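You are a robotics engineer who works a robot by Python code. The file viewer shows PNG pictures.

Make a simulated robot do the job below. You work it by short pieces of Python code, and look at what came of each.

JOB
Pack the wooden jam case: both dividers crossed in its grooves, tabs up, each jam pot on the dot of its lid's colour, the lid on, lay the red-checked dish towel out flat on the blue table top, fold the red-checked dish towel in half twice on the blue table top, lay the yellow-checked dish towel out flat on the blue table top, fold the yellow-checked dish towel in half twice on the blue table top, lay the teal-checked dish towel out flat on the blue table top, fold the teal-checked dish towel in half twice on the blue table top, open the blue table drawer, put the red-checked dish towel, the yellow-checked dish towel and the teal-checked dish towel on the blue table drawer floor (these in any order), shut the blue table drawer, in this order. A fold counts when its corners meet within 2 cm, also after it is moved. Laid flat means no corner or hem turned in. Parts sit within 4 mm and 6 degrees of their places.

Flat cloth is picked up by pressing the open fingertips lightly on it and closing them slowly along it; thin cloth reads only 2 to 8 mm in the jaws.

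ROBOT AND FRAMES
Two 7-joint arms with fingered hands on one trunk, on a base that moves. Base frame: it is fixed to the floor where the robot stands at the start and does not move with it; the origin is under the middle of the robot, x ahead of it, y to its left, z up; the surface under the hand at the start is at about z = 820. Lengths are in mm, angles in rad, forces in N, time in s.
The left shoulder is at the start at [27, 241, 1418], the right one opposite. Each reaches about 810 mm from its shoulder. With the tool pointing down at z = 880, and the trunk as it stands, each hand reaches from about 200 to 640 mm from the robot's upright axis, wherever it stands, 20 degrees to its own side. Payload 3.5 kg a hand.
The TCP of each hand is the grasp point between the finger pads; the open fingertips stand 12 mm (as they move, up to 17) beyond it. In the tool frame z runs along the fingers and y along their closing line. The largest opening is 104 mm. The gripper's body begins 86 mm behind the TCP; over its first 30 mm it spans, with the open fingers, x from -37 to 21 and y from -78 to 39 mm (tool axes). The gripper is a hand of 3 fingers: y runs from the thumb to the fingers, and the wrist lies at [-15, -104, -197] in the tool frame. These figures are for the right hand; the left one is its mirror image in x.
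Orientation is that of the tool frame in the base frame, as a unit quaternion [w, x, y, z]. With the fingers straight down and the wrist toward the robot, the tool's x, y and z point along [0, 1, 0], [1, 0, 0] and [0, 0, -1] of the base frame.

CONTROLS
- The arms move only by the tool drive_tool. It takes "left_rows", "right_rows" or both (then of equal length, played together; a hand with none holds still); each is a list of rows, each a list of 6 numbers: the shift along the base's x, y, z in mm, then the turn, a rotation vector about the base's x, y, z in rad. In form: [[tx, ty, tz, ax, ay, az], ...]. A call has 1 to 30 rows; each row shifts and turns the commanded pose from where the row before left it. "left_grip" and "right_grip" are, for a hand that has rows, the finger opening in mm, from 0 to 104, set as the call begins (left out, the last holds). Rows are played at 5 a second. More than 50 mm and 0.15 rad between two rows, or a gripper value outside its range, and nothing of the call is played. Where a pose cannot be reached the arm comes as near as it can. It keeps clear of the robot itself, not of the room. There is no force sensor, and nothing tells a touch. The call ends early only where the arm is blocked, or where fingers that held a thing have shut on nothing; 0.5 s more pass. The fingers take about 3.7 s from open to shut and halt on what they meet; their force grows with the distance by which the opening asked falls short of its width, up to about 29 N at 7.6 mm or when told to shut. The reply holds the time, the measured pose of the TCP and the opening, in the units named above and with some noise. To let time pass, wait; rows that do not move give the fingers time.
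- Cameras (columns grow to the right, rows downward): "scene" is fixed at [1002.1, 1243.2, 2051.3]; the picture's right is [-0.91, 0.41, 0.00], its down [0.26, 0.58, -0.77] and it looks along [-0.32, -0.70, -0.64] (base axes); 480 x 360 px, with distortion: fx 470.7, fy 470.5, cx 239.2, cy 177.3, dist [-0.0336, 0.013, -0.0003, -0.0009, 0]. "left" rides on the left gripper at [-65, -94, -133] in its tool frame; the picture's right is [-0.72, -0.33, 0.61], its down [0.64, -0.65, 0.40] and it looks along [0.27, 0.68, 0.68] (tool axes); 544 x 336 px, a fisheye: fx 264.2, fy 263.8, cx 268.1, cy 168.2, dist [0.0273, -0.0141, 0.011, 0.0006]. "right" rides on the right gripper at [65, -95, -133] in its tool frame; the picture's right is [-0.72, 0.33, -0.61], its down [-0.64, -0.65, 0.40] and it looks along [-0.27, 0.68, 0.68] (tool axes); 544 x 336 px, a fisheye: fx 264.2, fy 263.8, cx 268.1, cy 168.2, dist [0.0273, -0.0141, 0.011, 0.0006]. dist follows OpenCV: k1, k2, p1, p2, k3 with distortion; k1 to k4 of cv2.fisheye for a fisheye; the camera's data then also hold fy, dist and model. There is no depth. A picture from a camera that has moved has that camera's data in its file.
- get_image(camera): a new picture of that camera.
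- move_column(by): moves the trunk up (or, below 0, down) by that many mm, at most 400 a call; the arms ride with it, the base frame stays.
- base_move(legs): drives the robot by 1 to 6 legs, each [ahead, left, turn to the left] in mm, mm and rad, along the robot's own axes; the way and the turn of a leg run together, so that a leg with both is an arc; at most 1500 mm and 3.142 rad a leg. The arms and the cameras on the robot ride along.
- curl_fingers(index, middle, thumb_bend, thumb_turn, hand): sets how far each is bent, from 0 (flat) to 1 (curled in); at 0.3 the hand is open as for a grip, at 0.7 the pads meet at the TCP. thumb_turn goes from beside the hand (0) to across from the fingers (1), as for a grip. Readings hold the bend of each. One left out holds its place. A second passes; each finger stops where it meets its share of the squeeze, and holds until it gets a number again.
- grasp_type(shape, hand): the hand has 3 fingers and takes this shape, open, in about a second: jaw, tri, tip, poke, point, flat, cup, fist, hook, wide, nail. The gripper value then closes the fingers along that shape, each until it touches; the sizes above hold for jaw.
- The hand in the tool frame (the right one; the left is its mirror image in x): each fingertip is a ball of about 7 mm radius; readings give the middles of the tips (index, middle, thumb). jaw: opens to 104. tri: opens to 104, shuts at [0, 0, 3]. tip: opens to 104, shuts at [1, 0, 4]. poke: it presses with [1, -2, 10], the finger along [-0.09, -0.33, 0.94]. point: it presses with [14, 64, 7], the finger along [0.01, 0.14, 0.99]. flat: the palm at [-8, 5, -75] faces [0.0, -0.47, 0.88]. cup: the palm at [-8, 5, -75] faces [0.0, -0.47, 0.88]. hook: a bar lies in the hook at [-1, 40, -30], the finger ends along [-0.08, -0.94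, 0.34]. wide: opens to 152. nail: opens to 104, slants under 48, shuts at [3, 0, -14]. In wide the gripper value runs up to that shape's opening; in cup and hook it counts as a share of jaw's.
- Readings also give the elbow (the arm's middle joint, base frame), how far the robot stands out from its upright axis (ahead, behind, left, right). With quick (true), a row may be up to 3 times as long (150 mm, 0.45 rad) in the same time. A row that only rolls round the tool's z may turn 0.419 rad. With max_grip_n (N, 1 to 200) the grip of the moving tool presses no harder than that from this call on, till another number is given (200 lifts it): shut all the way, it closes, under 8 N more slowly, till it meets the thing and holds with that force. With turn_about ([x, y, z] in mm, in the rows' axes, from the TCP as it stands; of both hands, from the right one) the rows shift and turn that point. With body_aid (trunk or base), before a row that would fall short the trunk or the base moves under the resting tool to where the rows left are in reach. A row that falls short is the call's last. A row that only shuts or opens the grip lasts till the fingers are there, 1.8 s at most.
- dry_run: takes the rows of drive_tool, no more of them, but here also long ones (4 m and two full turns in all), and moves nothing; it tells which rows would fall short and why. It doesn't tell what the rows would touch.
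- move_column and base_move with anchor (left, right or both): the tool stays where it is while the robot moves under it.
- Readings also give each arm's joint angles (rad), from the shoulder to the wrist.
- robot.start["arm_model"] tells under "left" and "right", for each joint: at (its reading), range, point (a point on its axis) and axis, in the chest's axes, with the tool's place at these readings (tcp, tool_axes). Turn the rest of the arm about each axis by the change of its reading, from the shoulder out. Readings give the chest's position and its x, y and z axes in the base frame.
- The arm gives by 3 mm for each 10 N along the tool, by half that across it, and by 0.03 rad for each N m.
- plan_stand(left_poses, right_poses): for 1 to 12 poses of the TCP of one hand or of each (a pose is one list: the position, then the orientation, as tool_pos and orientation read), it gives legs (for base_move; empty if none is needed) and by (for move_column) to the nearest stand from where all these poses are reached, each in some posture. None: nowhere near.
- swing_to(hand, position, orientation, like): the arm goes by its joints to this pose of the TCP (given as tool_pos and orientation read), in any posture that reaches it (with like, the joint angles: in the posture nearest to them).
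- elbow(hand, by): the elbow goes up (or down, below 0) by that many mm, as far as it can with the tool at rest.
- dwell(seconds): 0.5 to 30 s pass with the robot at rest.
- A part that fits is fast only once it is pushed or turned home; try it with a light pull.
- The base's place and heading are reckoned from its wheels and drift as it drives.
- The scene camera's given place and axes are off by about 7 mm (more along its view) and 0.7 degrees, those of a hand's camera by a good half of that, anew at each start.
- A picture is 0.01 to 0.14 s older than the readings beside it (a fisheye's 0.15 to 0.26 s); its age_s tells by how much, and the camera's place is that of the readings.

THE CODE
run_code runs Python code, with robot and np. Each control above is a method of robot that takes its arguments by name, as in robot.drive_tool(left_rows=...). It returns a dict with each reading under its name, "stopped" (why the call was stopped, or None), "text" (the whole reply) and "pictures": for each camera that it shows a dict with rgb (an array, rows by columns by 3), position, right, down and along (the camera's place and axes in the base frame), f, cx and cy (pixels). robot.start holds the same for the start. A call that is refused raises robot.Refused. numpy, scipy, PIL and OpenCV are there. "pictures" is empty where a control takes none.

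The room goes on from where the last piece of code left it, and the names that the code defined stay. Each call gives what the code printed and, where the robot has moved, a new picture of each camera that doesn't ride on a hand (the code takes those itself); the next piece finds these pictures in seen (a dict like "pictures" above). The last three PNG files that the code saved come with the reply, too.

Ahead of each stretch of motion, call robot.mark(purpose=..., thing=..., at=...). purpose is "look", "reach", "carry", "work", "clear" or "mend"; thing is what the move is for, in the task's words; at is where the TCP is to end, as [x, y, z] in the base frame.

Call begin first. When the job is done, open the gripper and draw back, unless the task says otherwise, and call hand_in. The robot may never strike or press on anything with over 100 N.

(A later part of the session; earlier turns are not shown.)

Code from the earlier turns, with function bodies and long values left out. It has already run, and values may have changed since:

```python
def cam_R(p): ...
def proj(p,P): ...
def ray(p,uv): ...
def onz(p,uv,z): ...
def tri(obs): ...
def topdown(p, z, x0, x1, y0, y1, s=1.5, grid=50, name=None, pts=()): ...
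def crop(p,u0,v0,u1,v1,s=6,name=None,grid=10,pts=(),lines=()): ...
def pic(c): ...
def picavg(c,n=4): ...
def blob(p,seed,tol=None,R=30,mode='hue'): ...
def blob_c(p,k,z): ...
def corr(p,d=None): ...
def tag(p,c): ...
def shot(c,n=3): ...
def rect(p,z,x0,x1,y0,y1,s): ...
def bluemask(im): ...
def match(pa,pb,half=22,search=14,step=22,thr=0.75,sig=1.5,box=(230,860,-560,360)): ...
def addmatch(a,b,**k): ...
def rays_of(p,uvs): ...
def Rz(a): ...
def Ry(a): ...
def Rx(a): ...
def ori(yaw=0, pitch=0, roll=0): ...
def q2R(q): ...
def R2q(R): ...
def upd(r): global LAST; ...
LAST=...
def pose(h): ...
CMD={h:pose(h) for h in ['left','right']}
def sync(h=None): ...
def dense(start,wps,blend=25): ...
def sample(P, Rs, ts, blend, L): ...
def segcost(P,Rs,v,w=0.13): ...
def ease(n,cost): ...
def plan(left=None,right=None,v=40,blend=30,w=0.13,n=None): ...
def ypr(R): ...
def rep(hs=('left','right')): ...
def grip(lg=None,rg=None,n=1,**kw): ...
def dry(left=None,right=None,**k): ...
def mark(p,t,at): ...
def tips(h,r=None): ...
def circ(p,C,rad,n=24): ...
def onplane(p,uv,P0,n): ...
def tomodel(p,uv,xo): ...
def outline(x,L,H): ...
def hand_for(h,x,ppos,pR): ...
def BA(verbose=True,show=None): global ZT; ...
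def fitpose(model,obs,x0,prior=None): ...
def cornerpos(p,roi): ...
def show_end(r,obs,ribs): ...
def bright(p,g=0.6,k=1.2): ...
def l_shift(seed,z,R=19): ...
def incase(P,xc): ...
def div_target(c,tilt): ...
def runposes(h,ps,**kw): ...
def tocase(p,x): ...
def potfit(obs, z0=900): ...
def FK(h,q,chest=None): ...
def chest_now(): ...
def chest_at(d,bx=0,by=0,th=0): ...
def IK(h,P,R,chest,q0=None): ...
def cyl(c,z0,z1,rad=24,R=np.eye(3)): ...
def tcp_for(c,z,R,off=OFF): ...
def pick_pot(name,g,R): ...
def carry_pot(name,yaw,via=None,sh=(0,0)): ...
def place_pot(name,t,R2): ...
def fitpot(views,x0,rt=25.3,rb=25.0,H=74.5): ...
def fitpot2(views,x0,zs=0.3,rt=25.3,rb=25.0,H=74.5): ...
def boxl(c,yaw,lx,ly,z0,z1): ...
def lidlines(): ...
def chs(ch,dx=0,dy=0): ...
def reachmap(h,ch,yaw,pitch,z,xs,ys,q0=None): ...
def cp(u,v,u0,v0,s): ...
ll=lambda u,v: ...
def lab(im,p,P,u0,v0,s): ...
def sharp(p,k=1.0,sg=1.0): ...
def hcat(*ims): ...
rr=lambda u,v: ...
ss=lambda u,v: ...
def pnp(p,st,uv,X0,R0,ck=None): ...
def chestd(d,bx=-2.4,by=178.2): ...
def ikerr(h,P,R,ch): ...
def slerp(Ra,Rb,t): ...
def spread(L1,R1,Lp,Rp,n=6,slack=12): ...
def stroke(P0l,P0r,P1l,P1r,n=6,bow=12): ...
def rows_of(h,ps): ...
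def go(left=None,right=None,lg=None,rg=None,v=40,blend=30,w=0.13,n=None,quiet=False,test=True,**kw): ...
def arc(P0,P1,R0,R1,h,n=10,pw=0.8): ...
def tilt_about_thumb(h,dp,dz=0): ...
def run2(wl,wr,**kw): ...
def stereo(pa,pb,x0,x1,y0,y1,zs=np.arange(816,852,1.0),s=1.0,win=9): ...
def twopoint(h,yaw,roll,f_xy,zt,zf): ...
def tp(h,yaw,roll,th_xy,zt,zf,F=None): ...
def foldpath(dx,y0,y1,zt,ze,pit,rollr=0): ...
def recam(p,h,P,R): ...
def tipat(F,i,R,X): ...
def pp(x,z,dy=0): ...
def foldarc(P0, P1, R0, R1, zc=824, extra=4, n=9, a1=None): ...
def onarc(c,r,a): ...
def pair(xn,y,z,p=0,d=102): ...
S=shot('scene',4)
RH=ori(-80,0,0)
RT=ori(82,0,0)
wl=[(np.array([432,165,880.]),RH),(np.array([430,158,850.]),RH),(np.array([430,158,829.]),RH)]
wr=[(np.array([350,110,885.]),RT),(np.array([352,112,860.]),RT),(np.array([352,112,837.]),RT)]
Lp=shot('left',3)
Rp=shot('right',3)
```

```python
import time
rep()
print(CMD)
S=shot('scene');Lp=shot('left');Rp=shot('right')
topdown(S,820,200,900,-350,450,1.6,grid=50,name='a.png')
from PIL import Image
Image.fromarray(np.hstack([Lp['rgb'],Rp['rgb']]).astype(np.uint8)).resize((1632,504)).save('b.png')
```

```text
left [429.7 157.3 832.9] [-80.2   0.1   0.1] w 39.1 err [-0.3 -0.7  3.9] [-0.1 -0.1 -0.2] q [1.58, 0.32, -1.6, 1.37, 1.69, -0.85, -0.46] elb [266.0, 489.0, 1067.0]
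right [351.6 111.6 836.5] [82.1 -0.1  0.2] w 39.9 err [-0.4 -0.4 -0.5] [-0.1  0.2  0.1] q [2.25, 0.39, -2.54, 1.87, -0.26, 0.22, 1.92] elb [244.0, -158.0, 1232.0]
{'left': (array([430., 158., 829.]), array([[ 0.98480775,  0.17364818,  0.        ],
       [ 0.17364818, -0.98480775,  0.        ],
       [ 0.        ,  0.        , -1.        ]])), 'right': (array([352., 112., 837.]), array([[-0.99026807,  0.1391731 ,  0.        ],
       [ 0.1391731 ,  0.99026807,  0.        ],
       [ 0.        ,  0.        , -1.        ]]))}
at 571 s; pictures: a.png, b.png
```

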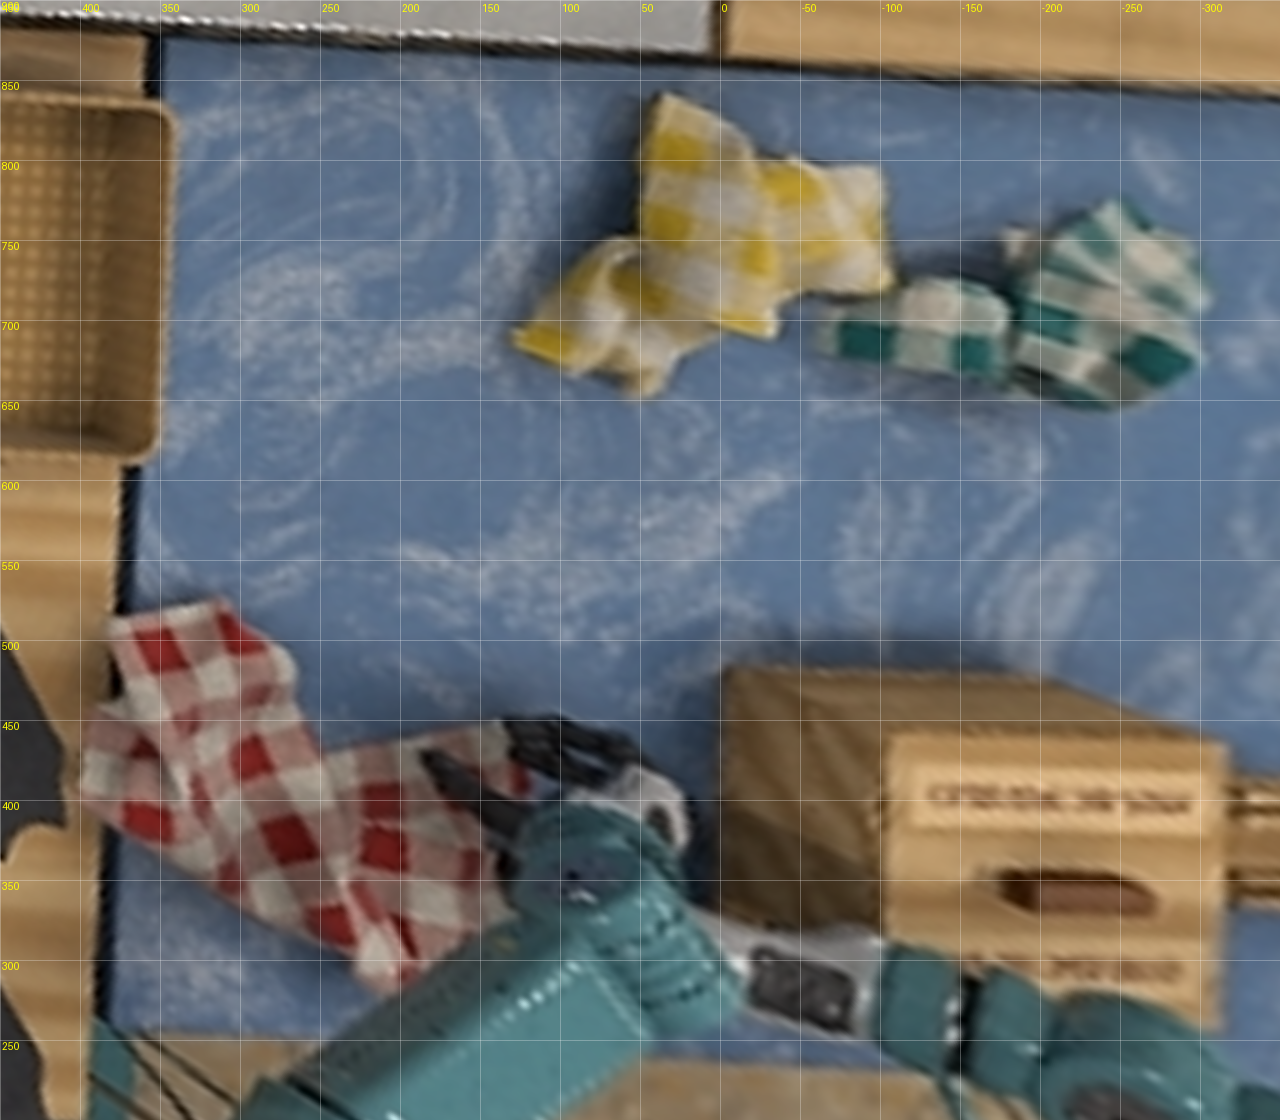

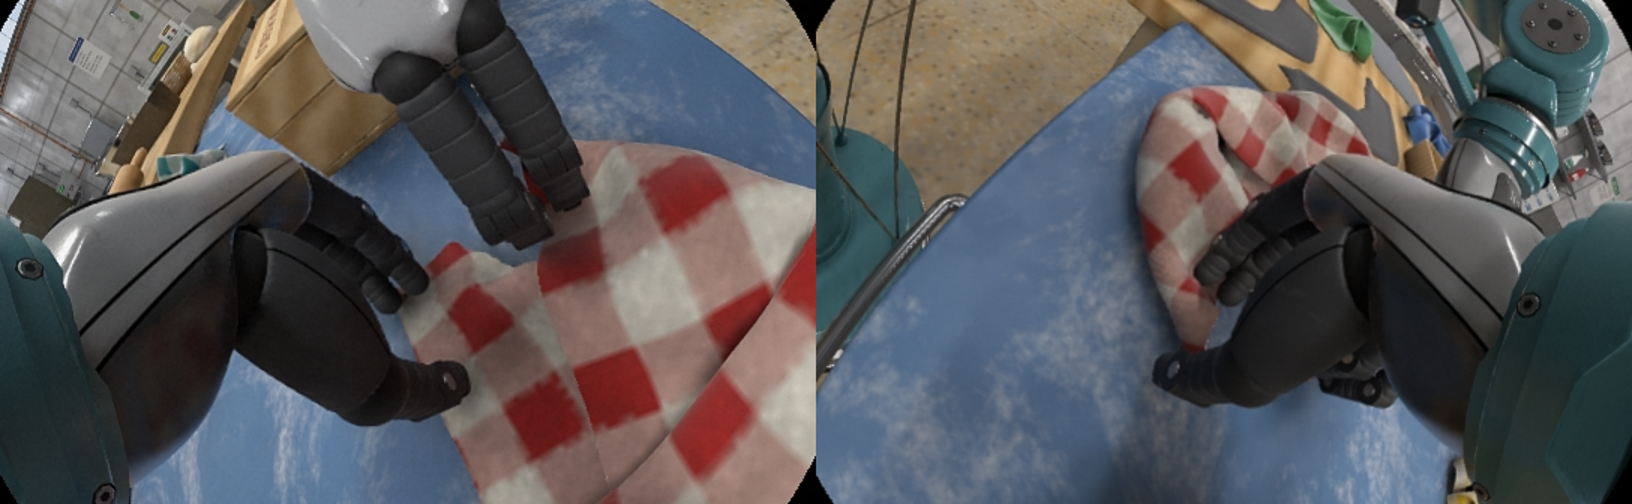

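```python
print(tips('left')); print(tips('right'))
crop(Lp,220,90,440,300,6,'a.png',grid=0)
crop(Rp,180,120,400,310,6,'b.png',grid=0)
```

```text
[[427.93325167 131.62045118 828.84298474]
 [445.00093771 133.84694334 829.87585742]
 [424.6556177  183.72075141 829.84089846]]
[[349.7098764  138.80919792 832.16099304]
 [366.50127102 137.58667946 832.09379838]
 [348.54056976  83.8502615  833.56028918]]
at 571 s; pictures: a.png, b.png
```

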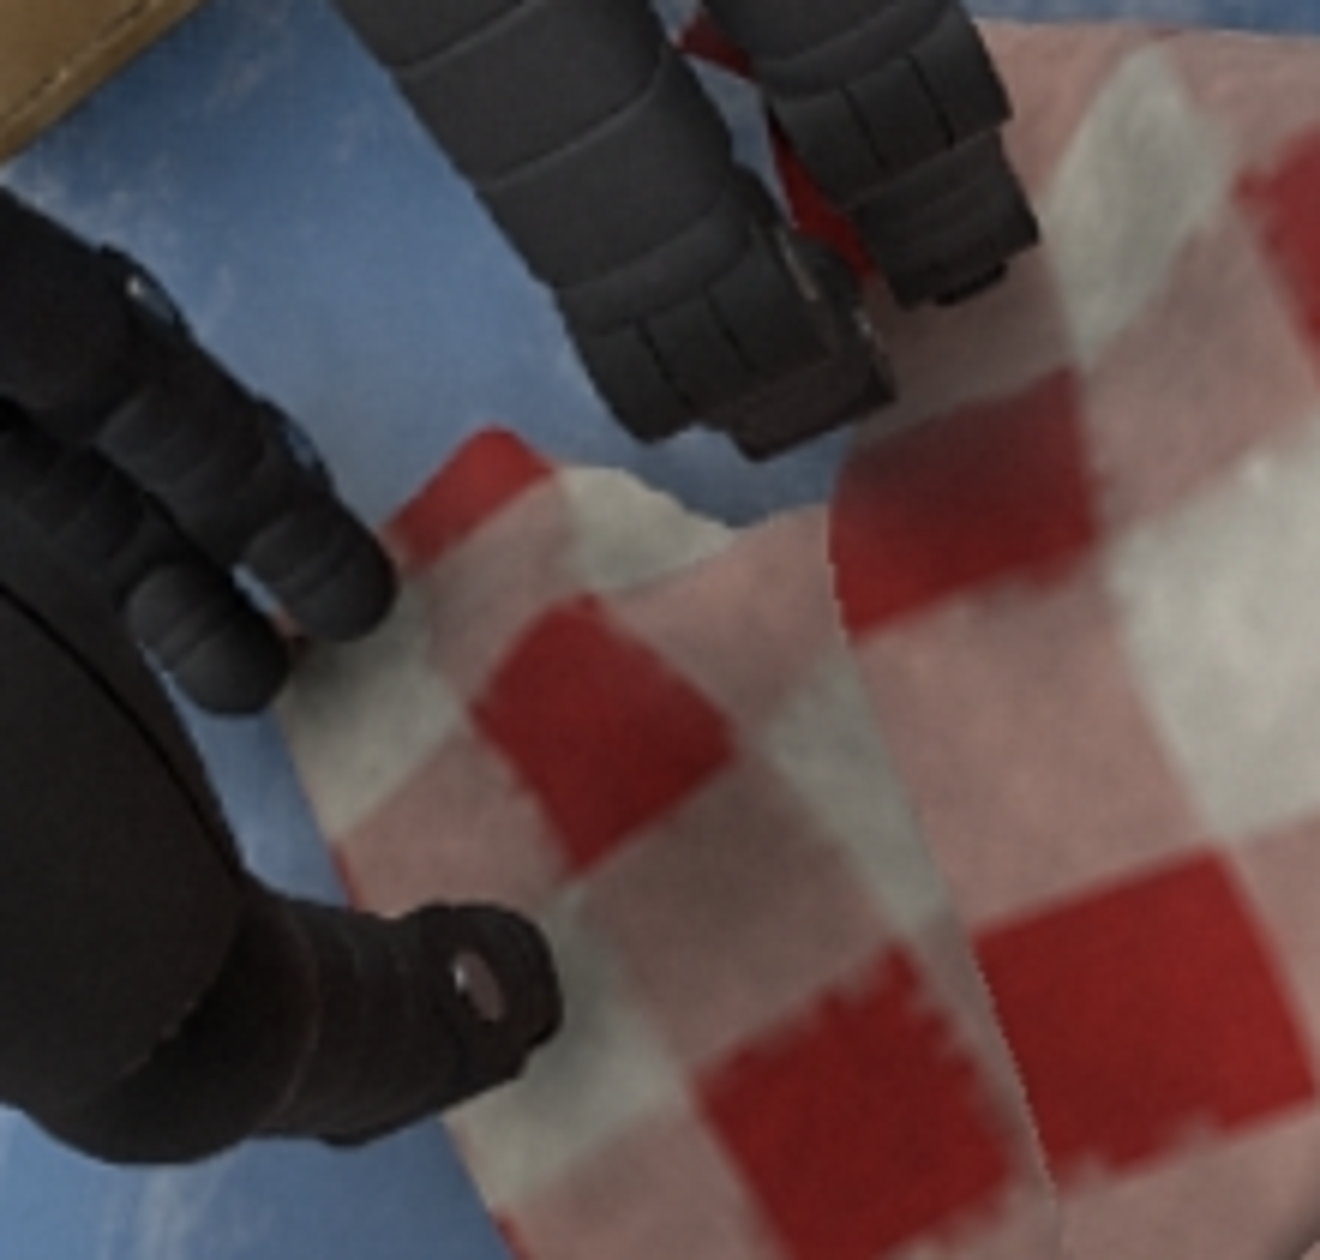

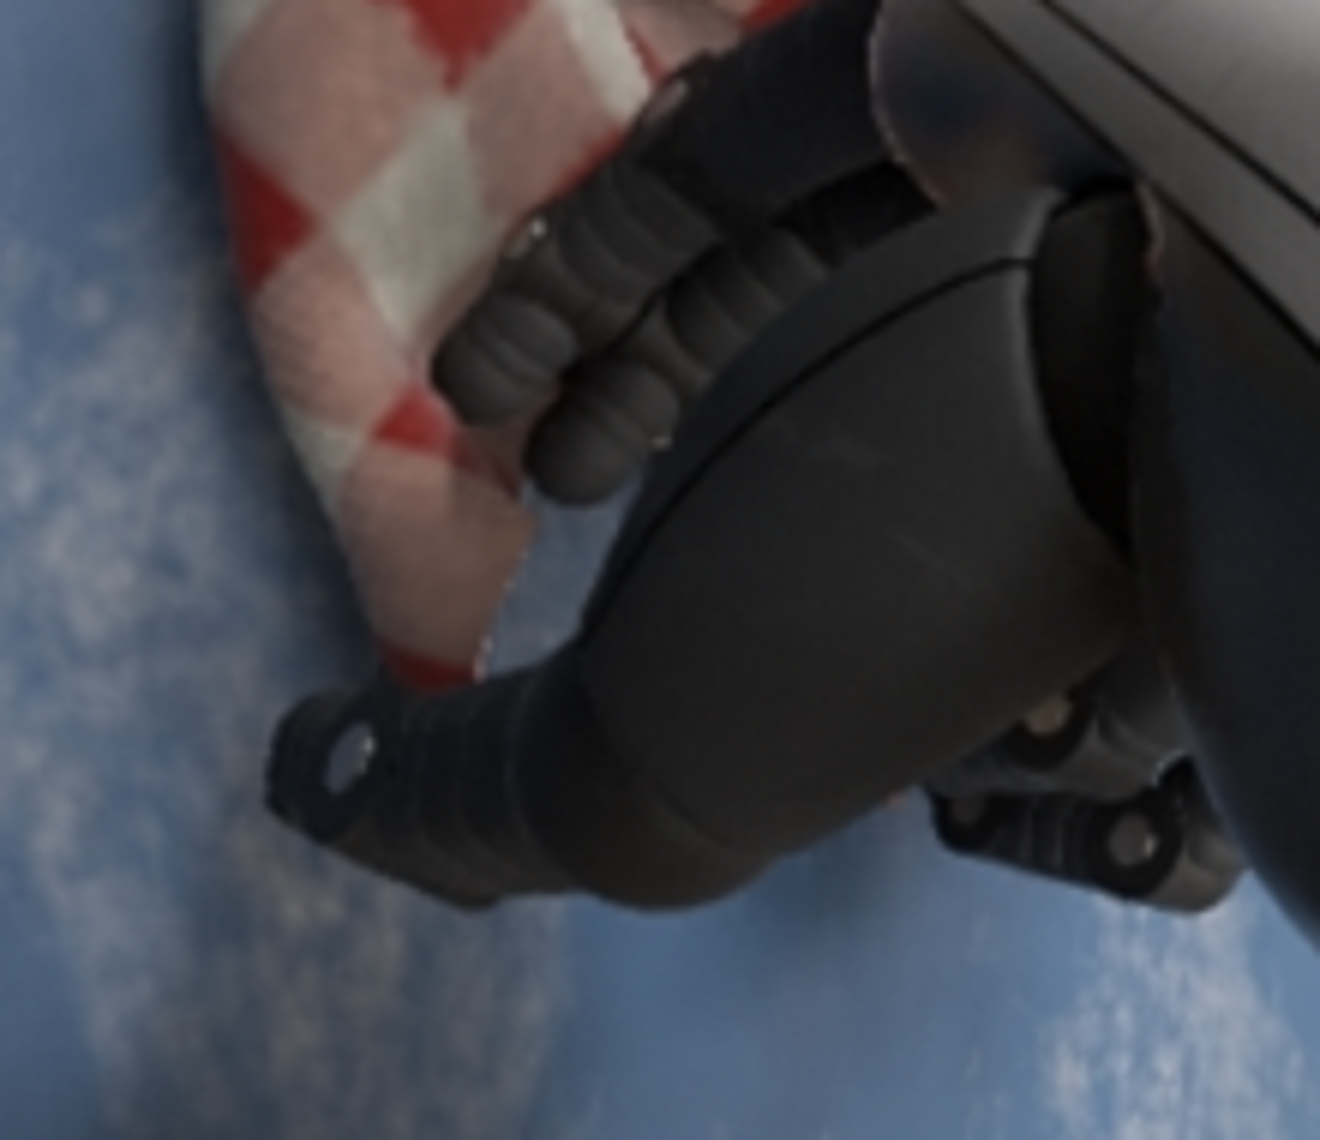

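```python
mark('reach','red-checked dish towel',[430,158,829])
r=grip(lg=0,rg=0,max_grip_n=26)
rep()
Lp=shot('left');Rp=shot('right')
crop(Lp,220,90,440,300,5,'a.png',grid=0)
crop(Rp,180,120,400,310,5,'b.png',grid=0)
```

```text
t 573.9 stopped None [('left', 0.0, [429.9, 157.8, 832.8]), ('right', 0.0, [351.6, 111.5, 836.9])]
left [429.9 157.8 832.8] [-80.1  -0.1   0.2] w 0.0 err [-0.1 -0.2  3.8] [ 0.1 -0.2 -0.1] q [1.59, 0.32, -1.6, 1.37, 1.69, -0.85, -0.46] elb [266.0, 489.0, 1068.0]
right [351.6 111.5 836.9] [82.1 -0.1  0.2] w 0.0 err [-0.4 -0.5 -0.1] [-0.1  0.2  0.1] q [2.25, 0.39, -2.54, 1.87, -0.26, 0.22, 1.92] elb [244.0, -158.0, 1232.0]
at 574 s; pictures: scene, a.png, b.png
```

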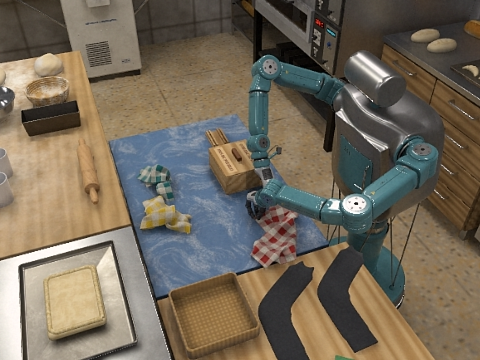

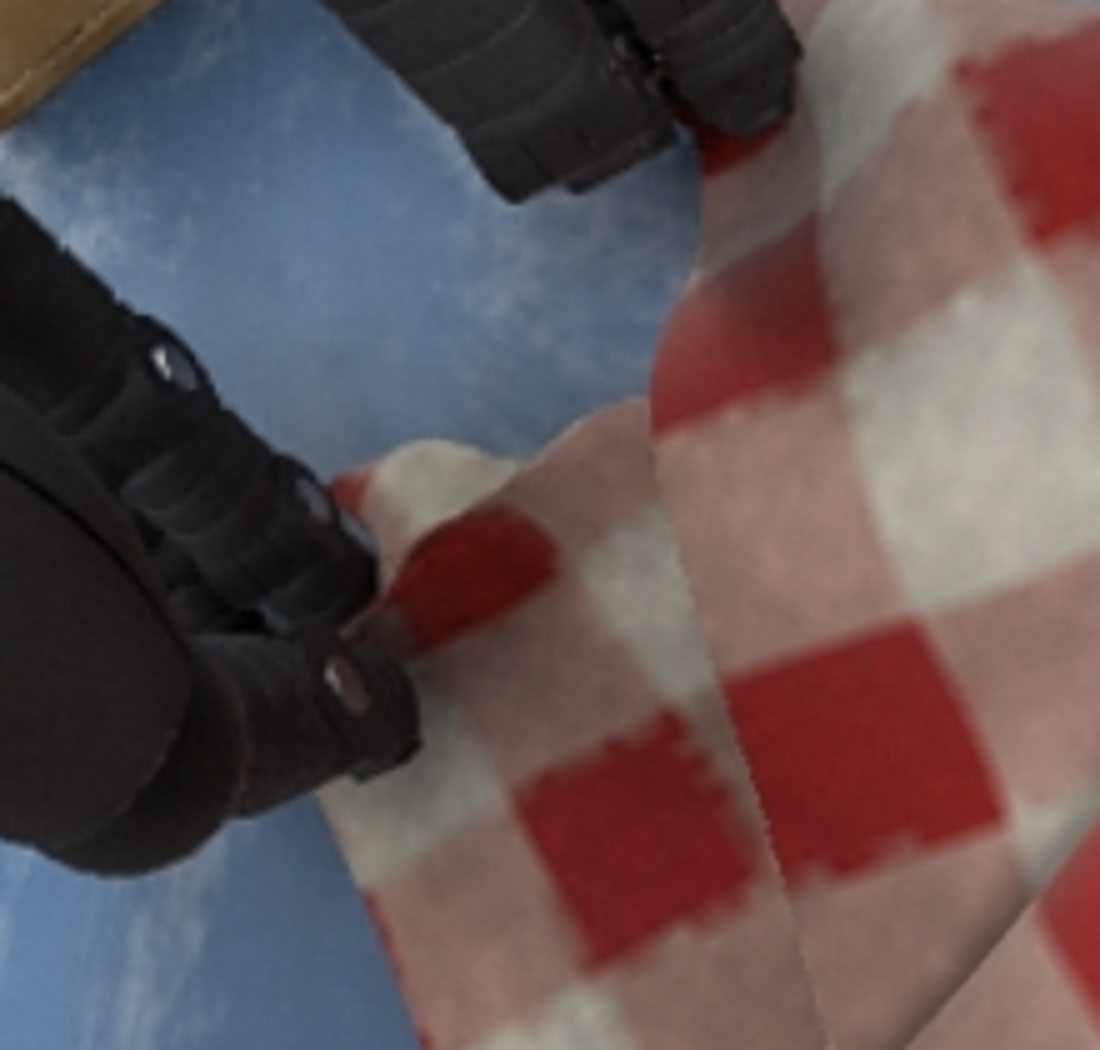

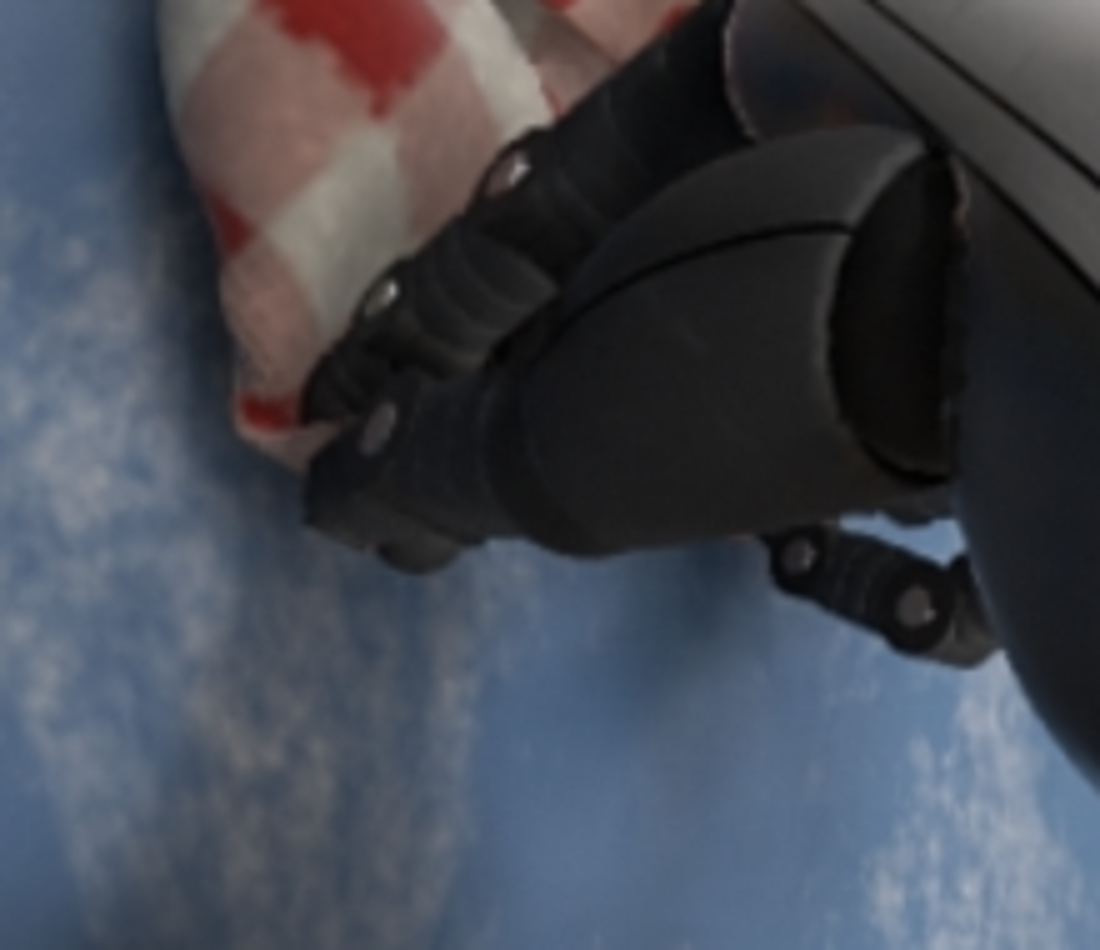

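```python
mark('carry','red-checked dish towel',[430,165,880])
try:
    go(left=[((430,160,845),ori(-80,0,0)),((428,168,885),ori(-76,0,0))],right=[((352,112,850),ori(82,0,0)),((352,108,890),ori(76,0,0))],v=14)
except Exception as e: print('EXC',e)
S=shot('scene');Lp=shot('left');Rp=shot('right')
Image.fromarray(np.hstack([Lp['rgb'],Rp['rgb']]).astype(np.uint8)).resize((1632,504)).save('b.png')
crop(S,220,150,340,290,8,'a.png',grid=0)
```

```text
t 575.5 rows 6 stopped None
left [427.9 167.9 886.1] [-76.3   0.1   0.1] w 0.0 err [-0.1 -0.1  1.1] [-0.1 -0.1 -0.3] q [1.7, 0.38, -1.59, 1.48, 1.69, -0.89, -0.3] elb [265.0, 508.0, 1101.0]
right [352.5 107.6 889.4] [76.  -0.1 -0. ] w 0.0 err [ 0.5 -0.4 -0.6] [-0.1  0.  -0. ] q [2.42, 0.4, -2.56, 1.96, -0.31, 0.22, 2.14] elb [219.0, -164.0, 1275.0]
at 576 s; pictures: scene, b.png, a.png
```

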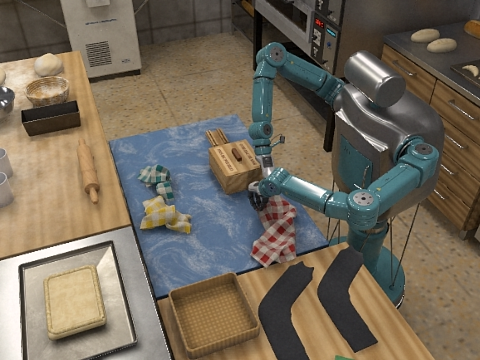

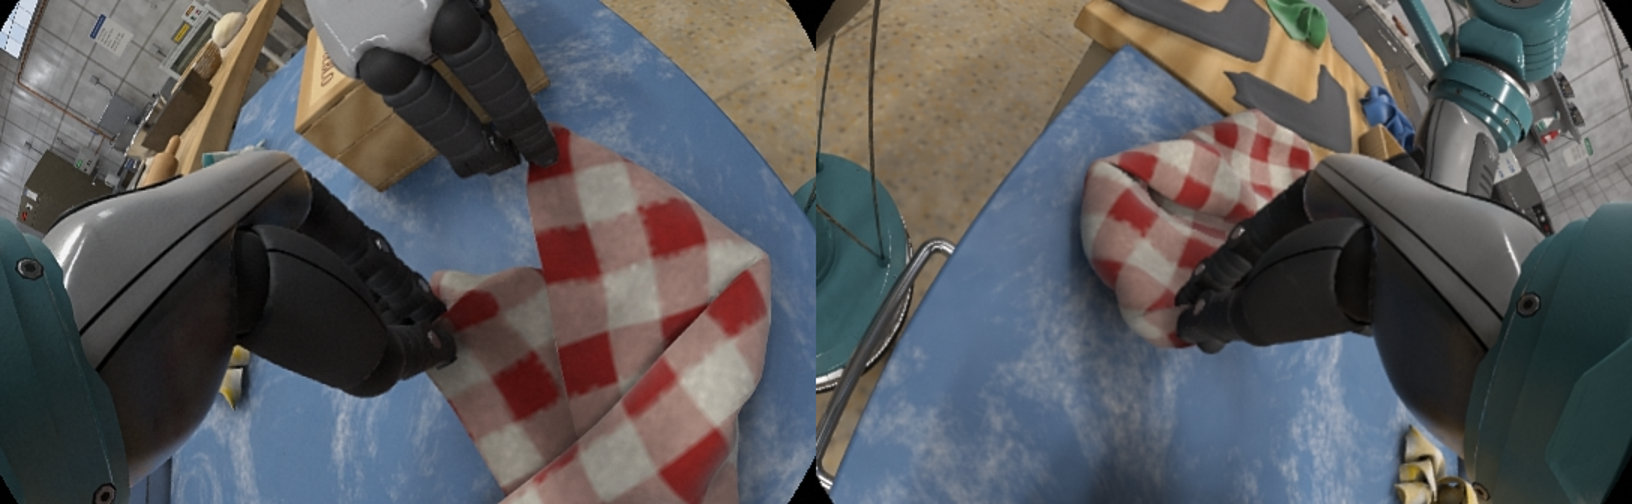

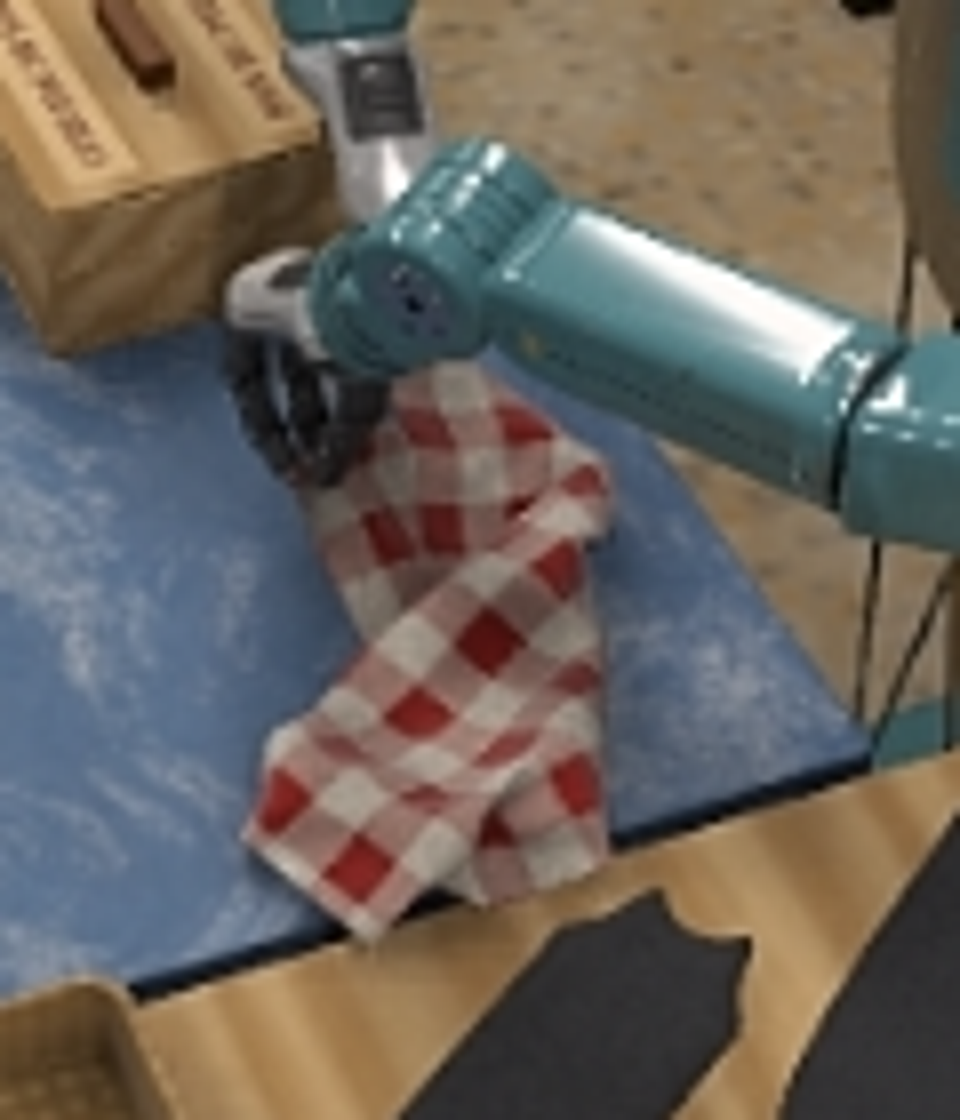

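```python
print(robot.start['arm_model']['right'])
for p in (0,20,35):
    wl=[((430,200,960),ori(-55,p*.3,0)),((430,250,1060),ori(-25,p*.7,0)),((440,300,1190),ori(0,p,0))]
    wr=[((380,90,960),ori(55,p*.3,0)),((410,75,1060),ori(25,p*.7,0)),((440,72,1190),ori(0,p,0))]
    print(p, dry(left=wl,right=wr,v=30))
```

```text
{'at': [0.1021, 0.47473, -0.31241, 2.13506, 0.20822, -1.44321, 0.49882], 'range': [[-1.15192, 2.96706], [-0.40143, 2.56563], [-2.56563, 2.56563], [0.03491, 2.51327], [-2.86234, 2.86234], [-2.00713, 2.00713], [-3.00197, 3.00197]], 'point': [[20.0, -173.5, 0.0], [20.0, -240.5, 0.0], [28.2, -281.9, -80.1], [74.9, -370.6, -268.1], [159.9, -335.1, -251.3], [304.5, -245.1, -168.5], [338.4, -245.0, -211.8]], 'axis': [[0.0, -1.0, 0.0], [-0.9948, 0.0, -0.1019], [0.0906, -0.4572, -0.8848], [0.2614, -0.8463, 0.4641], [0.7635, 0.4755, 0.437], [0.3778, -0.8777, 0.2948], [0.6167, 0.001, -0.7872]], 'slides': [False, False, False, False, False, False, False], 'tcp': [412.6, -229.8, -363.8], 'tool_axes': [[-0.0014, 1.0, 0.0002], [0.9998, 0.0014, 0.0187], [0.0187, 0.0003, -0.9998]]}
13 right hand would fall short: row 4, 5, 6, 7, 8, 9, 10, 11, 12 (row 4: joint 3, 7 at its end (1 is at the shoulder); short by 17.0 mm and 0.087 rad; another posture of the arm reaches the last pose; with body_aid the robot looks for a place from which the rows are in reach)
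left fingertips at the last pose, as now bent (base frame): [[443.0, 294.0, 1187.0], [444.0, 310.0, 1187.0], [429.0, 299.0, 1188.0]]
right fingertips at the last pose, as now bent (base frame): [[448.0, 79.0, 1184.0], [437.0, 62.0, 1187.0], [438.0, 72.0, 1185.0]]
0 {'stopped': None, 'text': 'right hand would fall short: row 4, 5, 6, 7, 8, 9, 10, 11, 12 (row 4: joint 3, 7 at its end (1 is at the shoulder); short by 17.0 mm and 0.087 rad; another posture of the arm reaches the last pose; with body_aid the robot looks for a place from which the rows are in reach)\nleft fingertips at the last pose, as now bent (base frame): [[443.0, 294.0, 1187.0], [444.0, 310.0, 1187.0], [429.0, 299.0, 1188.0]]\nright fingertips at the last pose, as now bent (base frame): [[448.0, 79.0, 1184.0], [437.0, 62.0, 1187.0], [438.0, 72.0, 1185.0]]', 'right hand would fall short': 'row 4, 5, 6, 7, 8, 9, 10, 11, 12 (row 4: joint 3, 7 at its end (1 is at the shoulder); short by 17.0 mm and 0.087 rad; another posture of the arm reaches the last pose; with body_aid the robot looks for a place from which the rows are in reach)', 'left fingertips at the last pose, as now bent (base frame)': [[443.0, 294.0, 1187.0], [444.0, 310.0, 1187.0], [429.0, 299.0, 1188.0]], 'right fingertips at the last pose, as now bent (base frame)': [[448.0, 79.0, 1184.0], [437.0, 62.0, 1187.0], [438.0, 72.0, 1185.0]], 'pictures': {}}
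14 right hand would fall short: row 6, 7, 8, 9, 10, 11, 12, 13, 14 (row 6: joint 6, 7 at its end (1 is at the shoulder); short by 25.0 mm and 0.122 rad; another posture of the arm reaches the last pose; with body_aid the robot looks for a place from which the rows are in reach)
left fingertips at the last pose, as now bent (base frame): [[444.0, 294.0, 1188.0], [445.0, 310.0, 1188.0], [430.0, 299.0, 1184.0]]
right fingertips at the last pose, as now bent (base frame): [[449.0, 79.0, 1187.0], [438.0, 62.0, 1186.0], [440.0, 72.0, 1185.0]]
20 {'stopped': None, 'text': 'right hand would fall short: row 6, 7, 8, 9, 10, 11, 12, 13, 14 (row 6: joint 6, 7 at its end (1 is at the shoulder); short by 25.0 mm and 0.122 rad; another posture of the arm reaches the last pose; with body_aid the robot looks for a place from which the rows are in reach)\nleft fingertips at the last pose, as now bent (base frame): [[444.0, 294.0, 1188.0], [445.0, 310.0, 1188.0], [430.0, 299.0, 1184.0]]\nright fingertips at the last pose, as now bent (base frame): [[449.0, 79.0, 1187.0], [438.0, 62.0, 1186.0], [440.0, 72.0, 1185.0]]', 'right hand would fall short': 'row 6, 7, 8, 9, 10, 11, 12, 13, 14 (row 6: joint 6, 7 at its end (1 is at the shoulder); short by 25.0 mm and 0.122 rad; another posture of the arm reaches the last pose; with body_aid the robot looks for a place from which the rows are in reach)', 'left fingertips at the last pose, as now bent (base frame)': [[444.0, 294.0, 1188.0], [445.0, 310.0, 1188.0], [430.0, 299.0, 1184.0]], 'right fingertips at the last pose, as now bent (base frame)': [[449.0, 79.0, 1187.0], [438.0, 62.0, 1186.0], [440.0, 72.0, 1185.0]], 'pictures': {}}
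14 right hand would fall short: row 8, 9, 10, 11, 12, 13, 14 (row 8: joint 5, 6, 7 at its end (1 is at the shoulder); short by 3.0 mm and 0.017 rad; another posture of the arm reaches the last pose; with body_aid the robot looks for a place from which the rows are in reach)
left fingertips at the last pose, as now bent (base frame): [[445.0, 294.0, 1189.0], [446.0, 310.0, 1190.0], [433.0, 299.0, 1182.0]]
right fingertips at the last pose, as now bent (base frame): [[450.0, 79.0, 1190.0], [439.0, 62.0, 1186.0], [441.0, 72.0, 1185.0]]
35 {'stopped': None, 'text': 'right hand would fall short: row 8, 9, 10, 11, 12, 13, 14 (row 8: joint 5, 6, 7 at its end (1 is at the shoulder); short by 3.0 mm and 0.017 rad; another posture of the arm reaches the last pose; with body_aid the robot looks for a place from which the rows are in reach)\nleft fingertips at the last pose, as now bent (base frame): [[445.0, 294.0, 1189.0], [446.0, 310.0, 1190.0], [433.0, 299.0, 1182.0]]\nright fingertips at the last pose, as now bent (base frame): [[450.0, 79.0, 1190.0], [439.0, 62.0, 1186.0], [441.0, 72.0, 1185.0]]', 'right hand would fall short': 'row 8, 9, 10, 11, 12, 13, 14 (row 8: joint 5, 6, 7 at its end (1 is at the shoulder); short by 3.0 mm and 0.017 rad; another posture of the arm reaches the last pose; with body_aid the robot looks for a place from which the rows are in reach)', 'left fingertips at the last pose, as now bent (base frame)': [[445.0, 294.0, 1189.0], [446.0, 310.0, 1190.0], [433.0, 299.0, 1182.0]], 'right fingertips at the last pose, as now bent (base frame)': [[450.0, 79.0, 1190.0], [439.0, 62.0, 1186.0], [441.0, 72.0, 1185.0]], 'pictures': {}}
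at 576 s; pictures: scene
```

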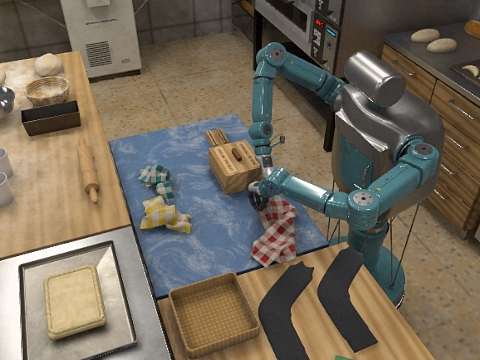

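```python
mark('carry','red-checked dish towel',[440,72,1190])
r=upd(robot.elbow(hand='right',by=-230)); print(r['stopped']); rep()
def dq(**k):
    import io,contextlib
    b=io.StringIO()
    with contextlib.redirect_stdout(b):
        t=dry(**k)['text']
    return ' | '.join(l[:200] for l in t.split('\n') if 'fingertips' not in l)
for p in (0,20,35):
    wl=[((430,200,960),ori(-55,p*.3,0)),((430,250,1060),ori(-25,p*.7,0)),((440,300,1190),ori(0,p,0))]
    wr=[((380,90,960),ori(55,p*.3,0)),((410,75,1060),ori(25,p*.7,0)),((440,72,1190),ori(0,p,0))]
    print(p, dq(left=wl,right=wr,v=30))
```

```text
None
left [427.8 167.9 885.6] [-76.4   0.1   0.1] w 0.0 err [-0.2 -0.1  0.6] [-0.1 -0.1 -0.4] q [1.7, 0.38, -1.59, 1.48, 1.68, -0.89, -0.3] elb [265.0, 507.0, 1100.0]
right [352.3 107.7 888.8] [76.1 -0.1 -0. ] w 0.0 err [ 0.3 -0.3 -1.2] [-0.1  0.   0.1] q [1.42, 0.73, -1.25, 1.96, -1.69, 1.1, 2.97] elb [210.0, -241.0, 1046.0]
0 right hand would fall short: row 4, 5, 6, 7, 8, 9, 10, 11, 12, 13 (row 4: joint 6, 7 at its end (1 is at the shoulder); short by 13.0 mm and 0.07 rad; another posture of the arm reaches the last pose;
20 right hand would fall short: row 6, 7, 8, 9, 10, 11, 12, 13, 14 (row 6: joint 6, 7 at its end (1 is at the shoulder); short by 25.0 mm and 0.122 rad; another posture of the arm reaches the last pose; 
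35 right hand would fall short: row 8, 9, 10, 11, 12, 13, 14 (row 8: joint 5, 6, 7 at its end (1 is at the shoulder); short by 3.0 mm and 0.017 rad; another posture of the arm reaches the last pose; with
at 578 s; pictures: scene
```

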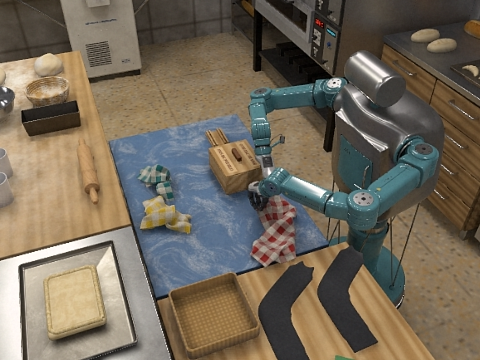

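```python
ch=chest_now()
np.set_printoptions(precision=2,suppress=True,linewidth=170)
q0=np.array(LAST['right_joint angles']); qh=np.array([2.42,0.4,-2.56,1.96,-0.31,0.22,2.14])
print(FK('right',q0,ch)[0],FK('right',qh,ch)[0])
def trace(qa,qb):
    for s in np.linspace(0,1,7):
        q=qa+(qb-qa)*s; p,R,pts=FK('right',q,ch); print('   ',p.round(),R[:,2].round(2),pts[3].round())
for P,R in (((352,108,890),ori(76,0,0)),((370,80,950),ori(50,10,0))):
  for seed in ([1.42,0.73,-1.25,1.96,1.45,-1.1,-0.17],[2.0,0.5,-1.9,1.96,1.45,-.7,0.2]):
    q,e,el=IK('right',np.array(P,float),R,ch,seed); print(P,q,round(e,1),el.round())
    print(' from high'); trace(qh,q)
```

```text
[352.73 107.47 889.15] [352.46 109.79 889.61]
(352, 108, 890) [ 1.42  0.73 -1.25  1.96  1.45 -1.1  -0.16] 0.0 [ 210. -241. 1047.]
 from high
    [352. 110. 890.] [-0.  0. -1.] [ 220. -163. 1275.]
    [371. 186. 914.] [ 0.14  0.26 -0.96] [ 236. -174. 1234.]
    [399. 216. 936.] [ 0.27  0.34 -0.9 ] [ 245. -186. 1193.]
    [422. 208. 939.] [ 0.34  0.29 -0.9 ] [ 247. -199. 1153.]
    [423. 179. 923.] [ 0.29  0.16 -0.94] [ 241. -212. 1114.]
    [397. 143. 901.] [ 0.16  0.05 -0.99] [ 229. -226. 1078.]
    [352. 108. 890.] [-0.  0. -1.] [ 210. -241. 1047.]
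(352, 108, 890) [ 1.91  0.74 -1.86  1.96  1.69 -0.71 -0.16] 0.0 [ 220. -242. 1148.]
 from high
    [352. 110. 890.] [-0.  0. -1.] [ 220. -163. 1275.]
    [374. 153. 910.] [ 0.11  0.18 -0.98] [ 227. -176. 1253.]
    [400. 168. 923.] [ 0.22  0.24 -0.94] [ 231. -190. 1231.]
    [418. 160. 923.] [ 0.28  0.2  -0.94] [ 232. -203. 1209.]
    [417. 140. 910.] [ 0.25  0.11 -0.96] [ 231. -216. 1187.]
    [394. 121. 896.] [ 0.14  0.03 -0.99] [ 227. -229. 1167.]
    [352. 108. 890.] [-0.  0. -1.] [ 220. -242. 1148.]
(370, 80, 950) [ 1.38  0.89 -1.1   2.2   1.17 -1.07  0.4 ] 0.0 [ 177. -280. 1055.]
 from high
    [352. 110. 890.] [-0.  0. -1.] [ 220. -163. 1275.]
    [354. 191. 921.] [ 0.09  0.29 -0.95] [ 234. -181. 1232.]
    [372. 225. 958.] [ 0.2   0.44 -0.88] [ 239. -200. 1189.]
    [395. 217. 980.] [ 0.28  0.45 -0.85] [ 235. -220. 1148.]
    [407. 182. 981.] [ 0.3   0.37 -0.88] [ 223. -240. 1111.]
    [400. 134. 967.] [ 0.23  0.26 -0.94] [ 203. -260. 1080.]
    [370.  80. 950.] [ 0.11  0.13 -0.98] [ 177. -280. 1055.]
(370, 80, 950) [ 2.01  0.94 -1.83  2.2   1.22 -0.69  0.59] 0.0 [ 177. -287. 1162.]
 from high
    [352. 110. 890.] [-0.  0. -1.] [ 220. -163. 1275.]
    [363. 151. 916.] [ 0.07  0.21 -0.98] [ 221. -185. 1255.]
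    [381. 166. 942.] [ 0.16  0.31 -0.94] [ 219. -207. 1235.]
    [397. 160. 958.] [ 0.23  0.33 -0.91] [ 213. -229. 1215.]
    [403. 138. 963.] [ 0.25  0.29 -0.92] [ 205. -249. 1196.]
    [395. 110. 958.] [ 0.21  0.21 -0.95] [ 192. -269. 1178.]
    [370.  80. 950.] [ 0.11  0.13 -0.98] [ 177. -287. 1162.]
at 578 s; pictures: none, as the robot has not moved
```

```python
for P in ((385,90,960),):
  for yaw in (70,62,55,48,40):
    out=[]
    for p in (30,40,50):
        q=q0.copy()
        for s in np.linspace(0.1,1,10):
            q,e,el=IK('right',np.array([352,108,890.])*(1-s)+np.array(P)*s,ori(76+(yaw-76)*s,p*s,0),ch,q)
        print(yaw,p,q,round(e,1),el.round(), dq(right=[(P,ori(yaw,p,0))],v=25)[:60])
```

```text
70 30 [ 1.18  0.97 -0.99  2.01 -1.38  0.67  2.66] 0.0 [ 147. -295. 1030.] every row is in reach
70 40 [ 0.99  0.98 -0.87  2.   -1.19  0.55  2.38] 0.0 [ 125. -298. 1004.] every row is in reach
70 50 [ 0.75  0.91 -0.66  1.97 -0.98  0.55  2.07] 0.0 [ 104. -287.  964.] every row is in reach
62 30 [ 0.96  0.9  -0.74  2.12 -1.75  0.77  2.97] 0.0 [ 135. -285.  991.] every row is in reach
62 40 [ 1.06  1.05 -1.    2.12 -1.53  0.36  2.77] 0.0 [ 118. -311. 1023.] every row is in reach
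62 50 [ 0.76  0.99 -0.75  2.09 -1.19  0.31  2.29] 0.0 [  94. -301.  978.] every row is in reach
55 30 [ 0.65  0.49 -0.26  2.2  -2.07  1.23  2.97] 0.0 [ 120. -195.  891.] every row is in reach
55 40 [ 0.59  0.74 -0.4   2.21 -1.97  0.76  2.97] 0.0 [  92. -255.  920.] every row is in reach
55 50 [ 0.7   0.99 -0.73  2.19 -1.9   0.22  2.97] 0.0 [  85. -303.  974.] every row is in reach
48 30 [ 0.57  0.27 -0.15  2.28 -2.29  1.41  2.97] 0.0 [ 111. -137.  861.] every row is in reach
48 40 [ 0.45  0.44 -0.2   2.3  -2.21  1.03  2.97] 0.0 [  75. -185.  863.] every row is in reach
48 50 [ 0.37  0.62 -0.29  2.28 -2.15  0.61  2.95] 0.0 [  48. -230.  881.] every row is in reach
40 30 [ 0.52  0.1  -0.12  2.36 -2.53  1.51  2.97] 0.0 [100. -87. 846.] every row is in reach
40 40 [ 0.38  0.22 -0.14  2.38 -2.45  1.17  2.97] 0.0 [  60. -124.  838.] every row is in reach
40 50 [ 0.26  0.34 -0.17  2.36 -2.39  0.81  2.94] 0.0 [  25. -158.  839.] every row is in reach
at 578 s; pictures: scene
```

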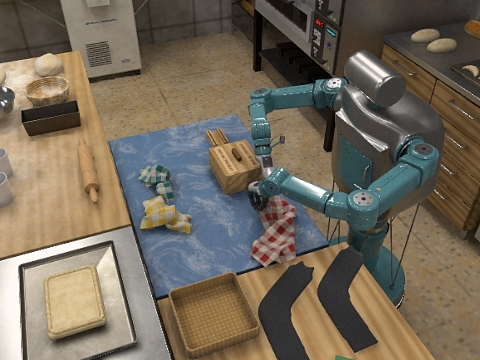

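```python
mark('carry','red-checked dish towel',[385,90,960])
try:
    go(left=[((432,265,965),ori(-45,10,0))],right=[((385,90,960),ori(62,42,0))],v=22)
except Exception as e: print('EXC',e)
S=shot('scene');Lp=shot('left');Rp=shot('right')
Image.fromarray(np.hstack([Lp['rgb'],Rp['rgb']]).astype(np.uint8)).resize((1632,504)).save('b.png')
crop(S,220,130,350,290,7,'a.png',grid=0)
```

```text
t 580.3 rows 8 stopped None
left [432.1 265.1 965.6] [-45.2  10.    0.2] w 0.0 err [0.1 0.1 0.6] [ 0.1 -0.2 -0.1] q [1.84, 0.79, -1.59, 1.95, 1.26, -0.83, 0.51] elb [207.0, 615.0, 1137.0]
right [385.4  89.  959.2] [62.1 42.  -0.2] w 0.0 err [ 0.4 -1.  -0.8] [-0.1 -0.1 -0.1] q [1.01, 1.05, -0.97, 2.11, -1.47, 0.33, 2.68] elb [114.0, -311.0, 1017.0]
at 581 s; pictures: scene, b.png, a.png
```

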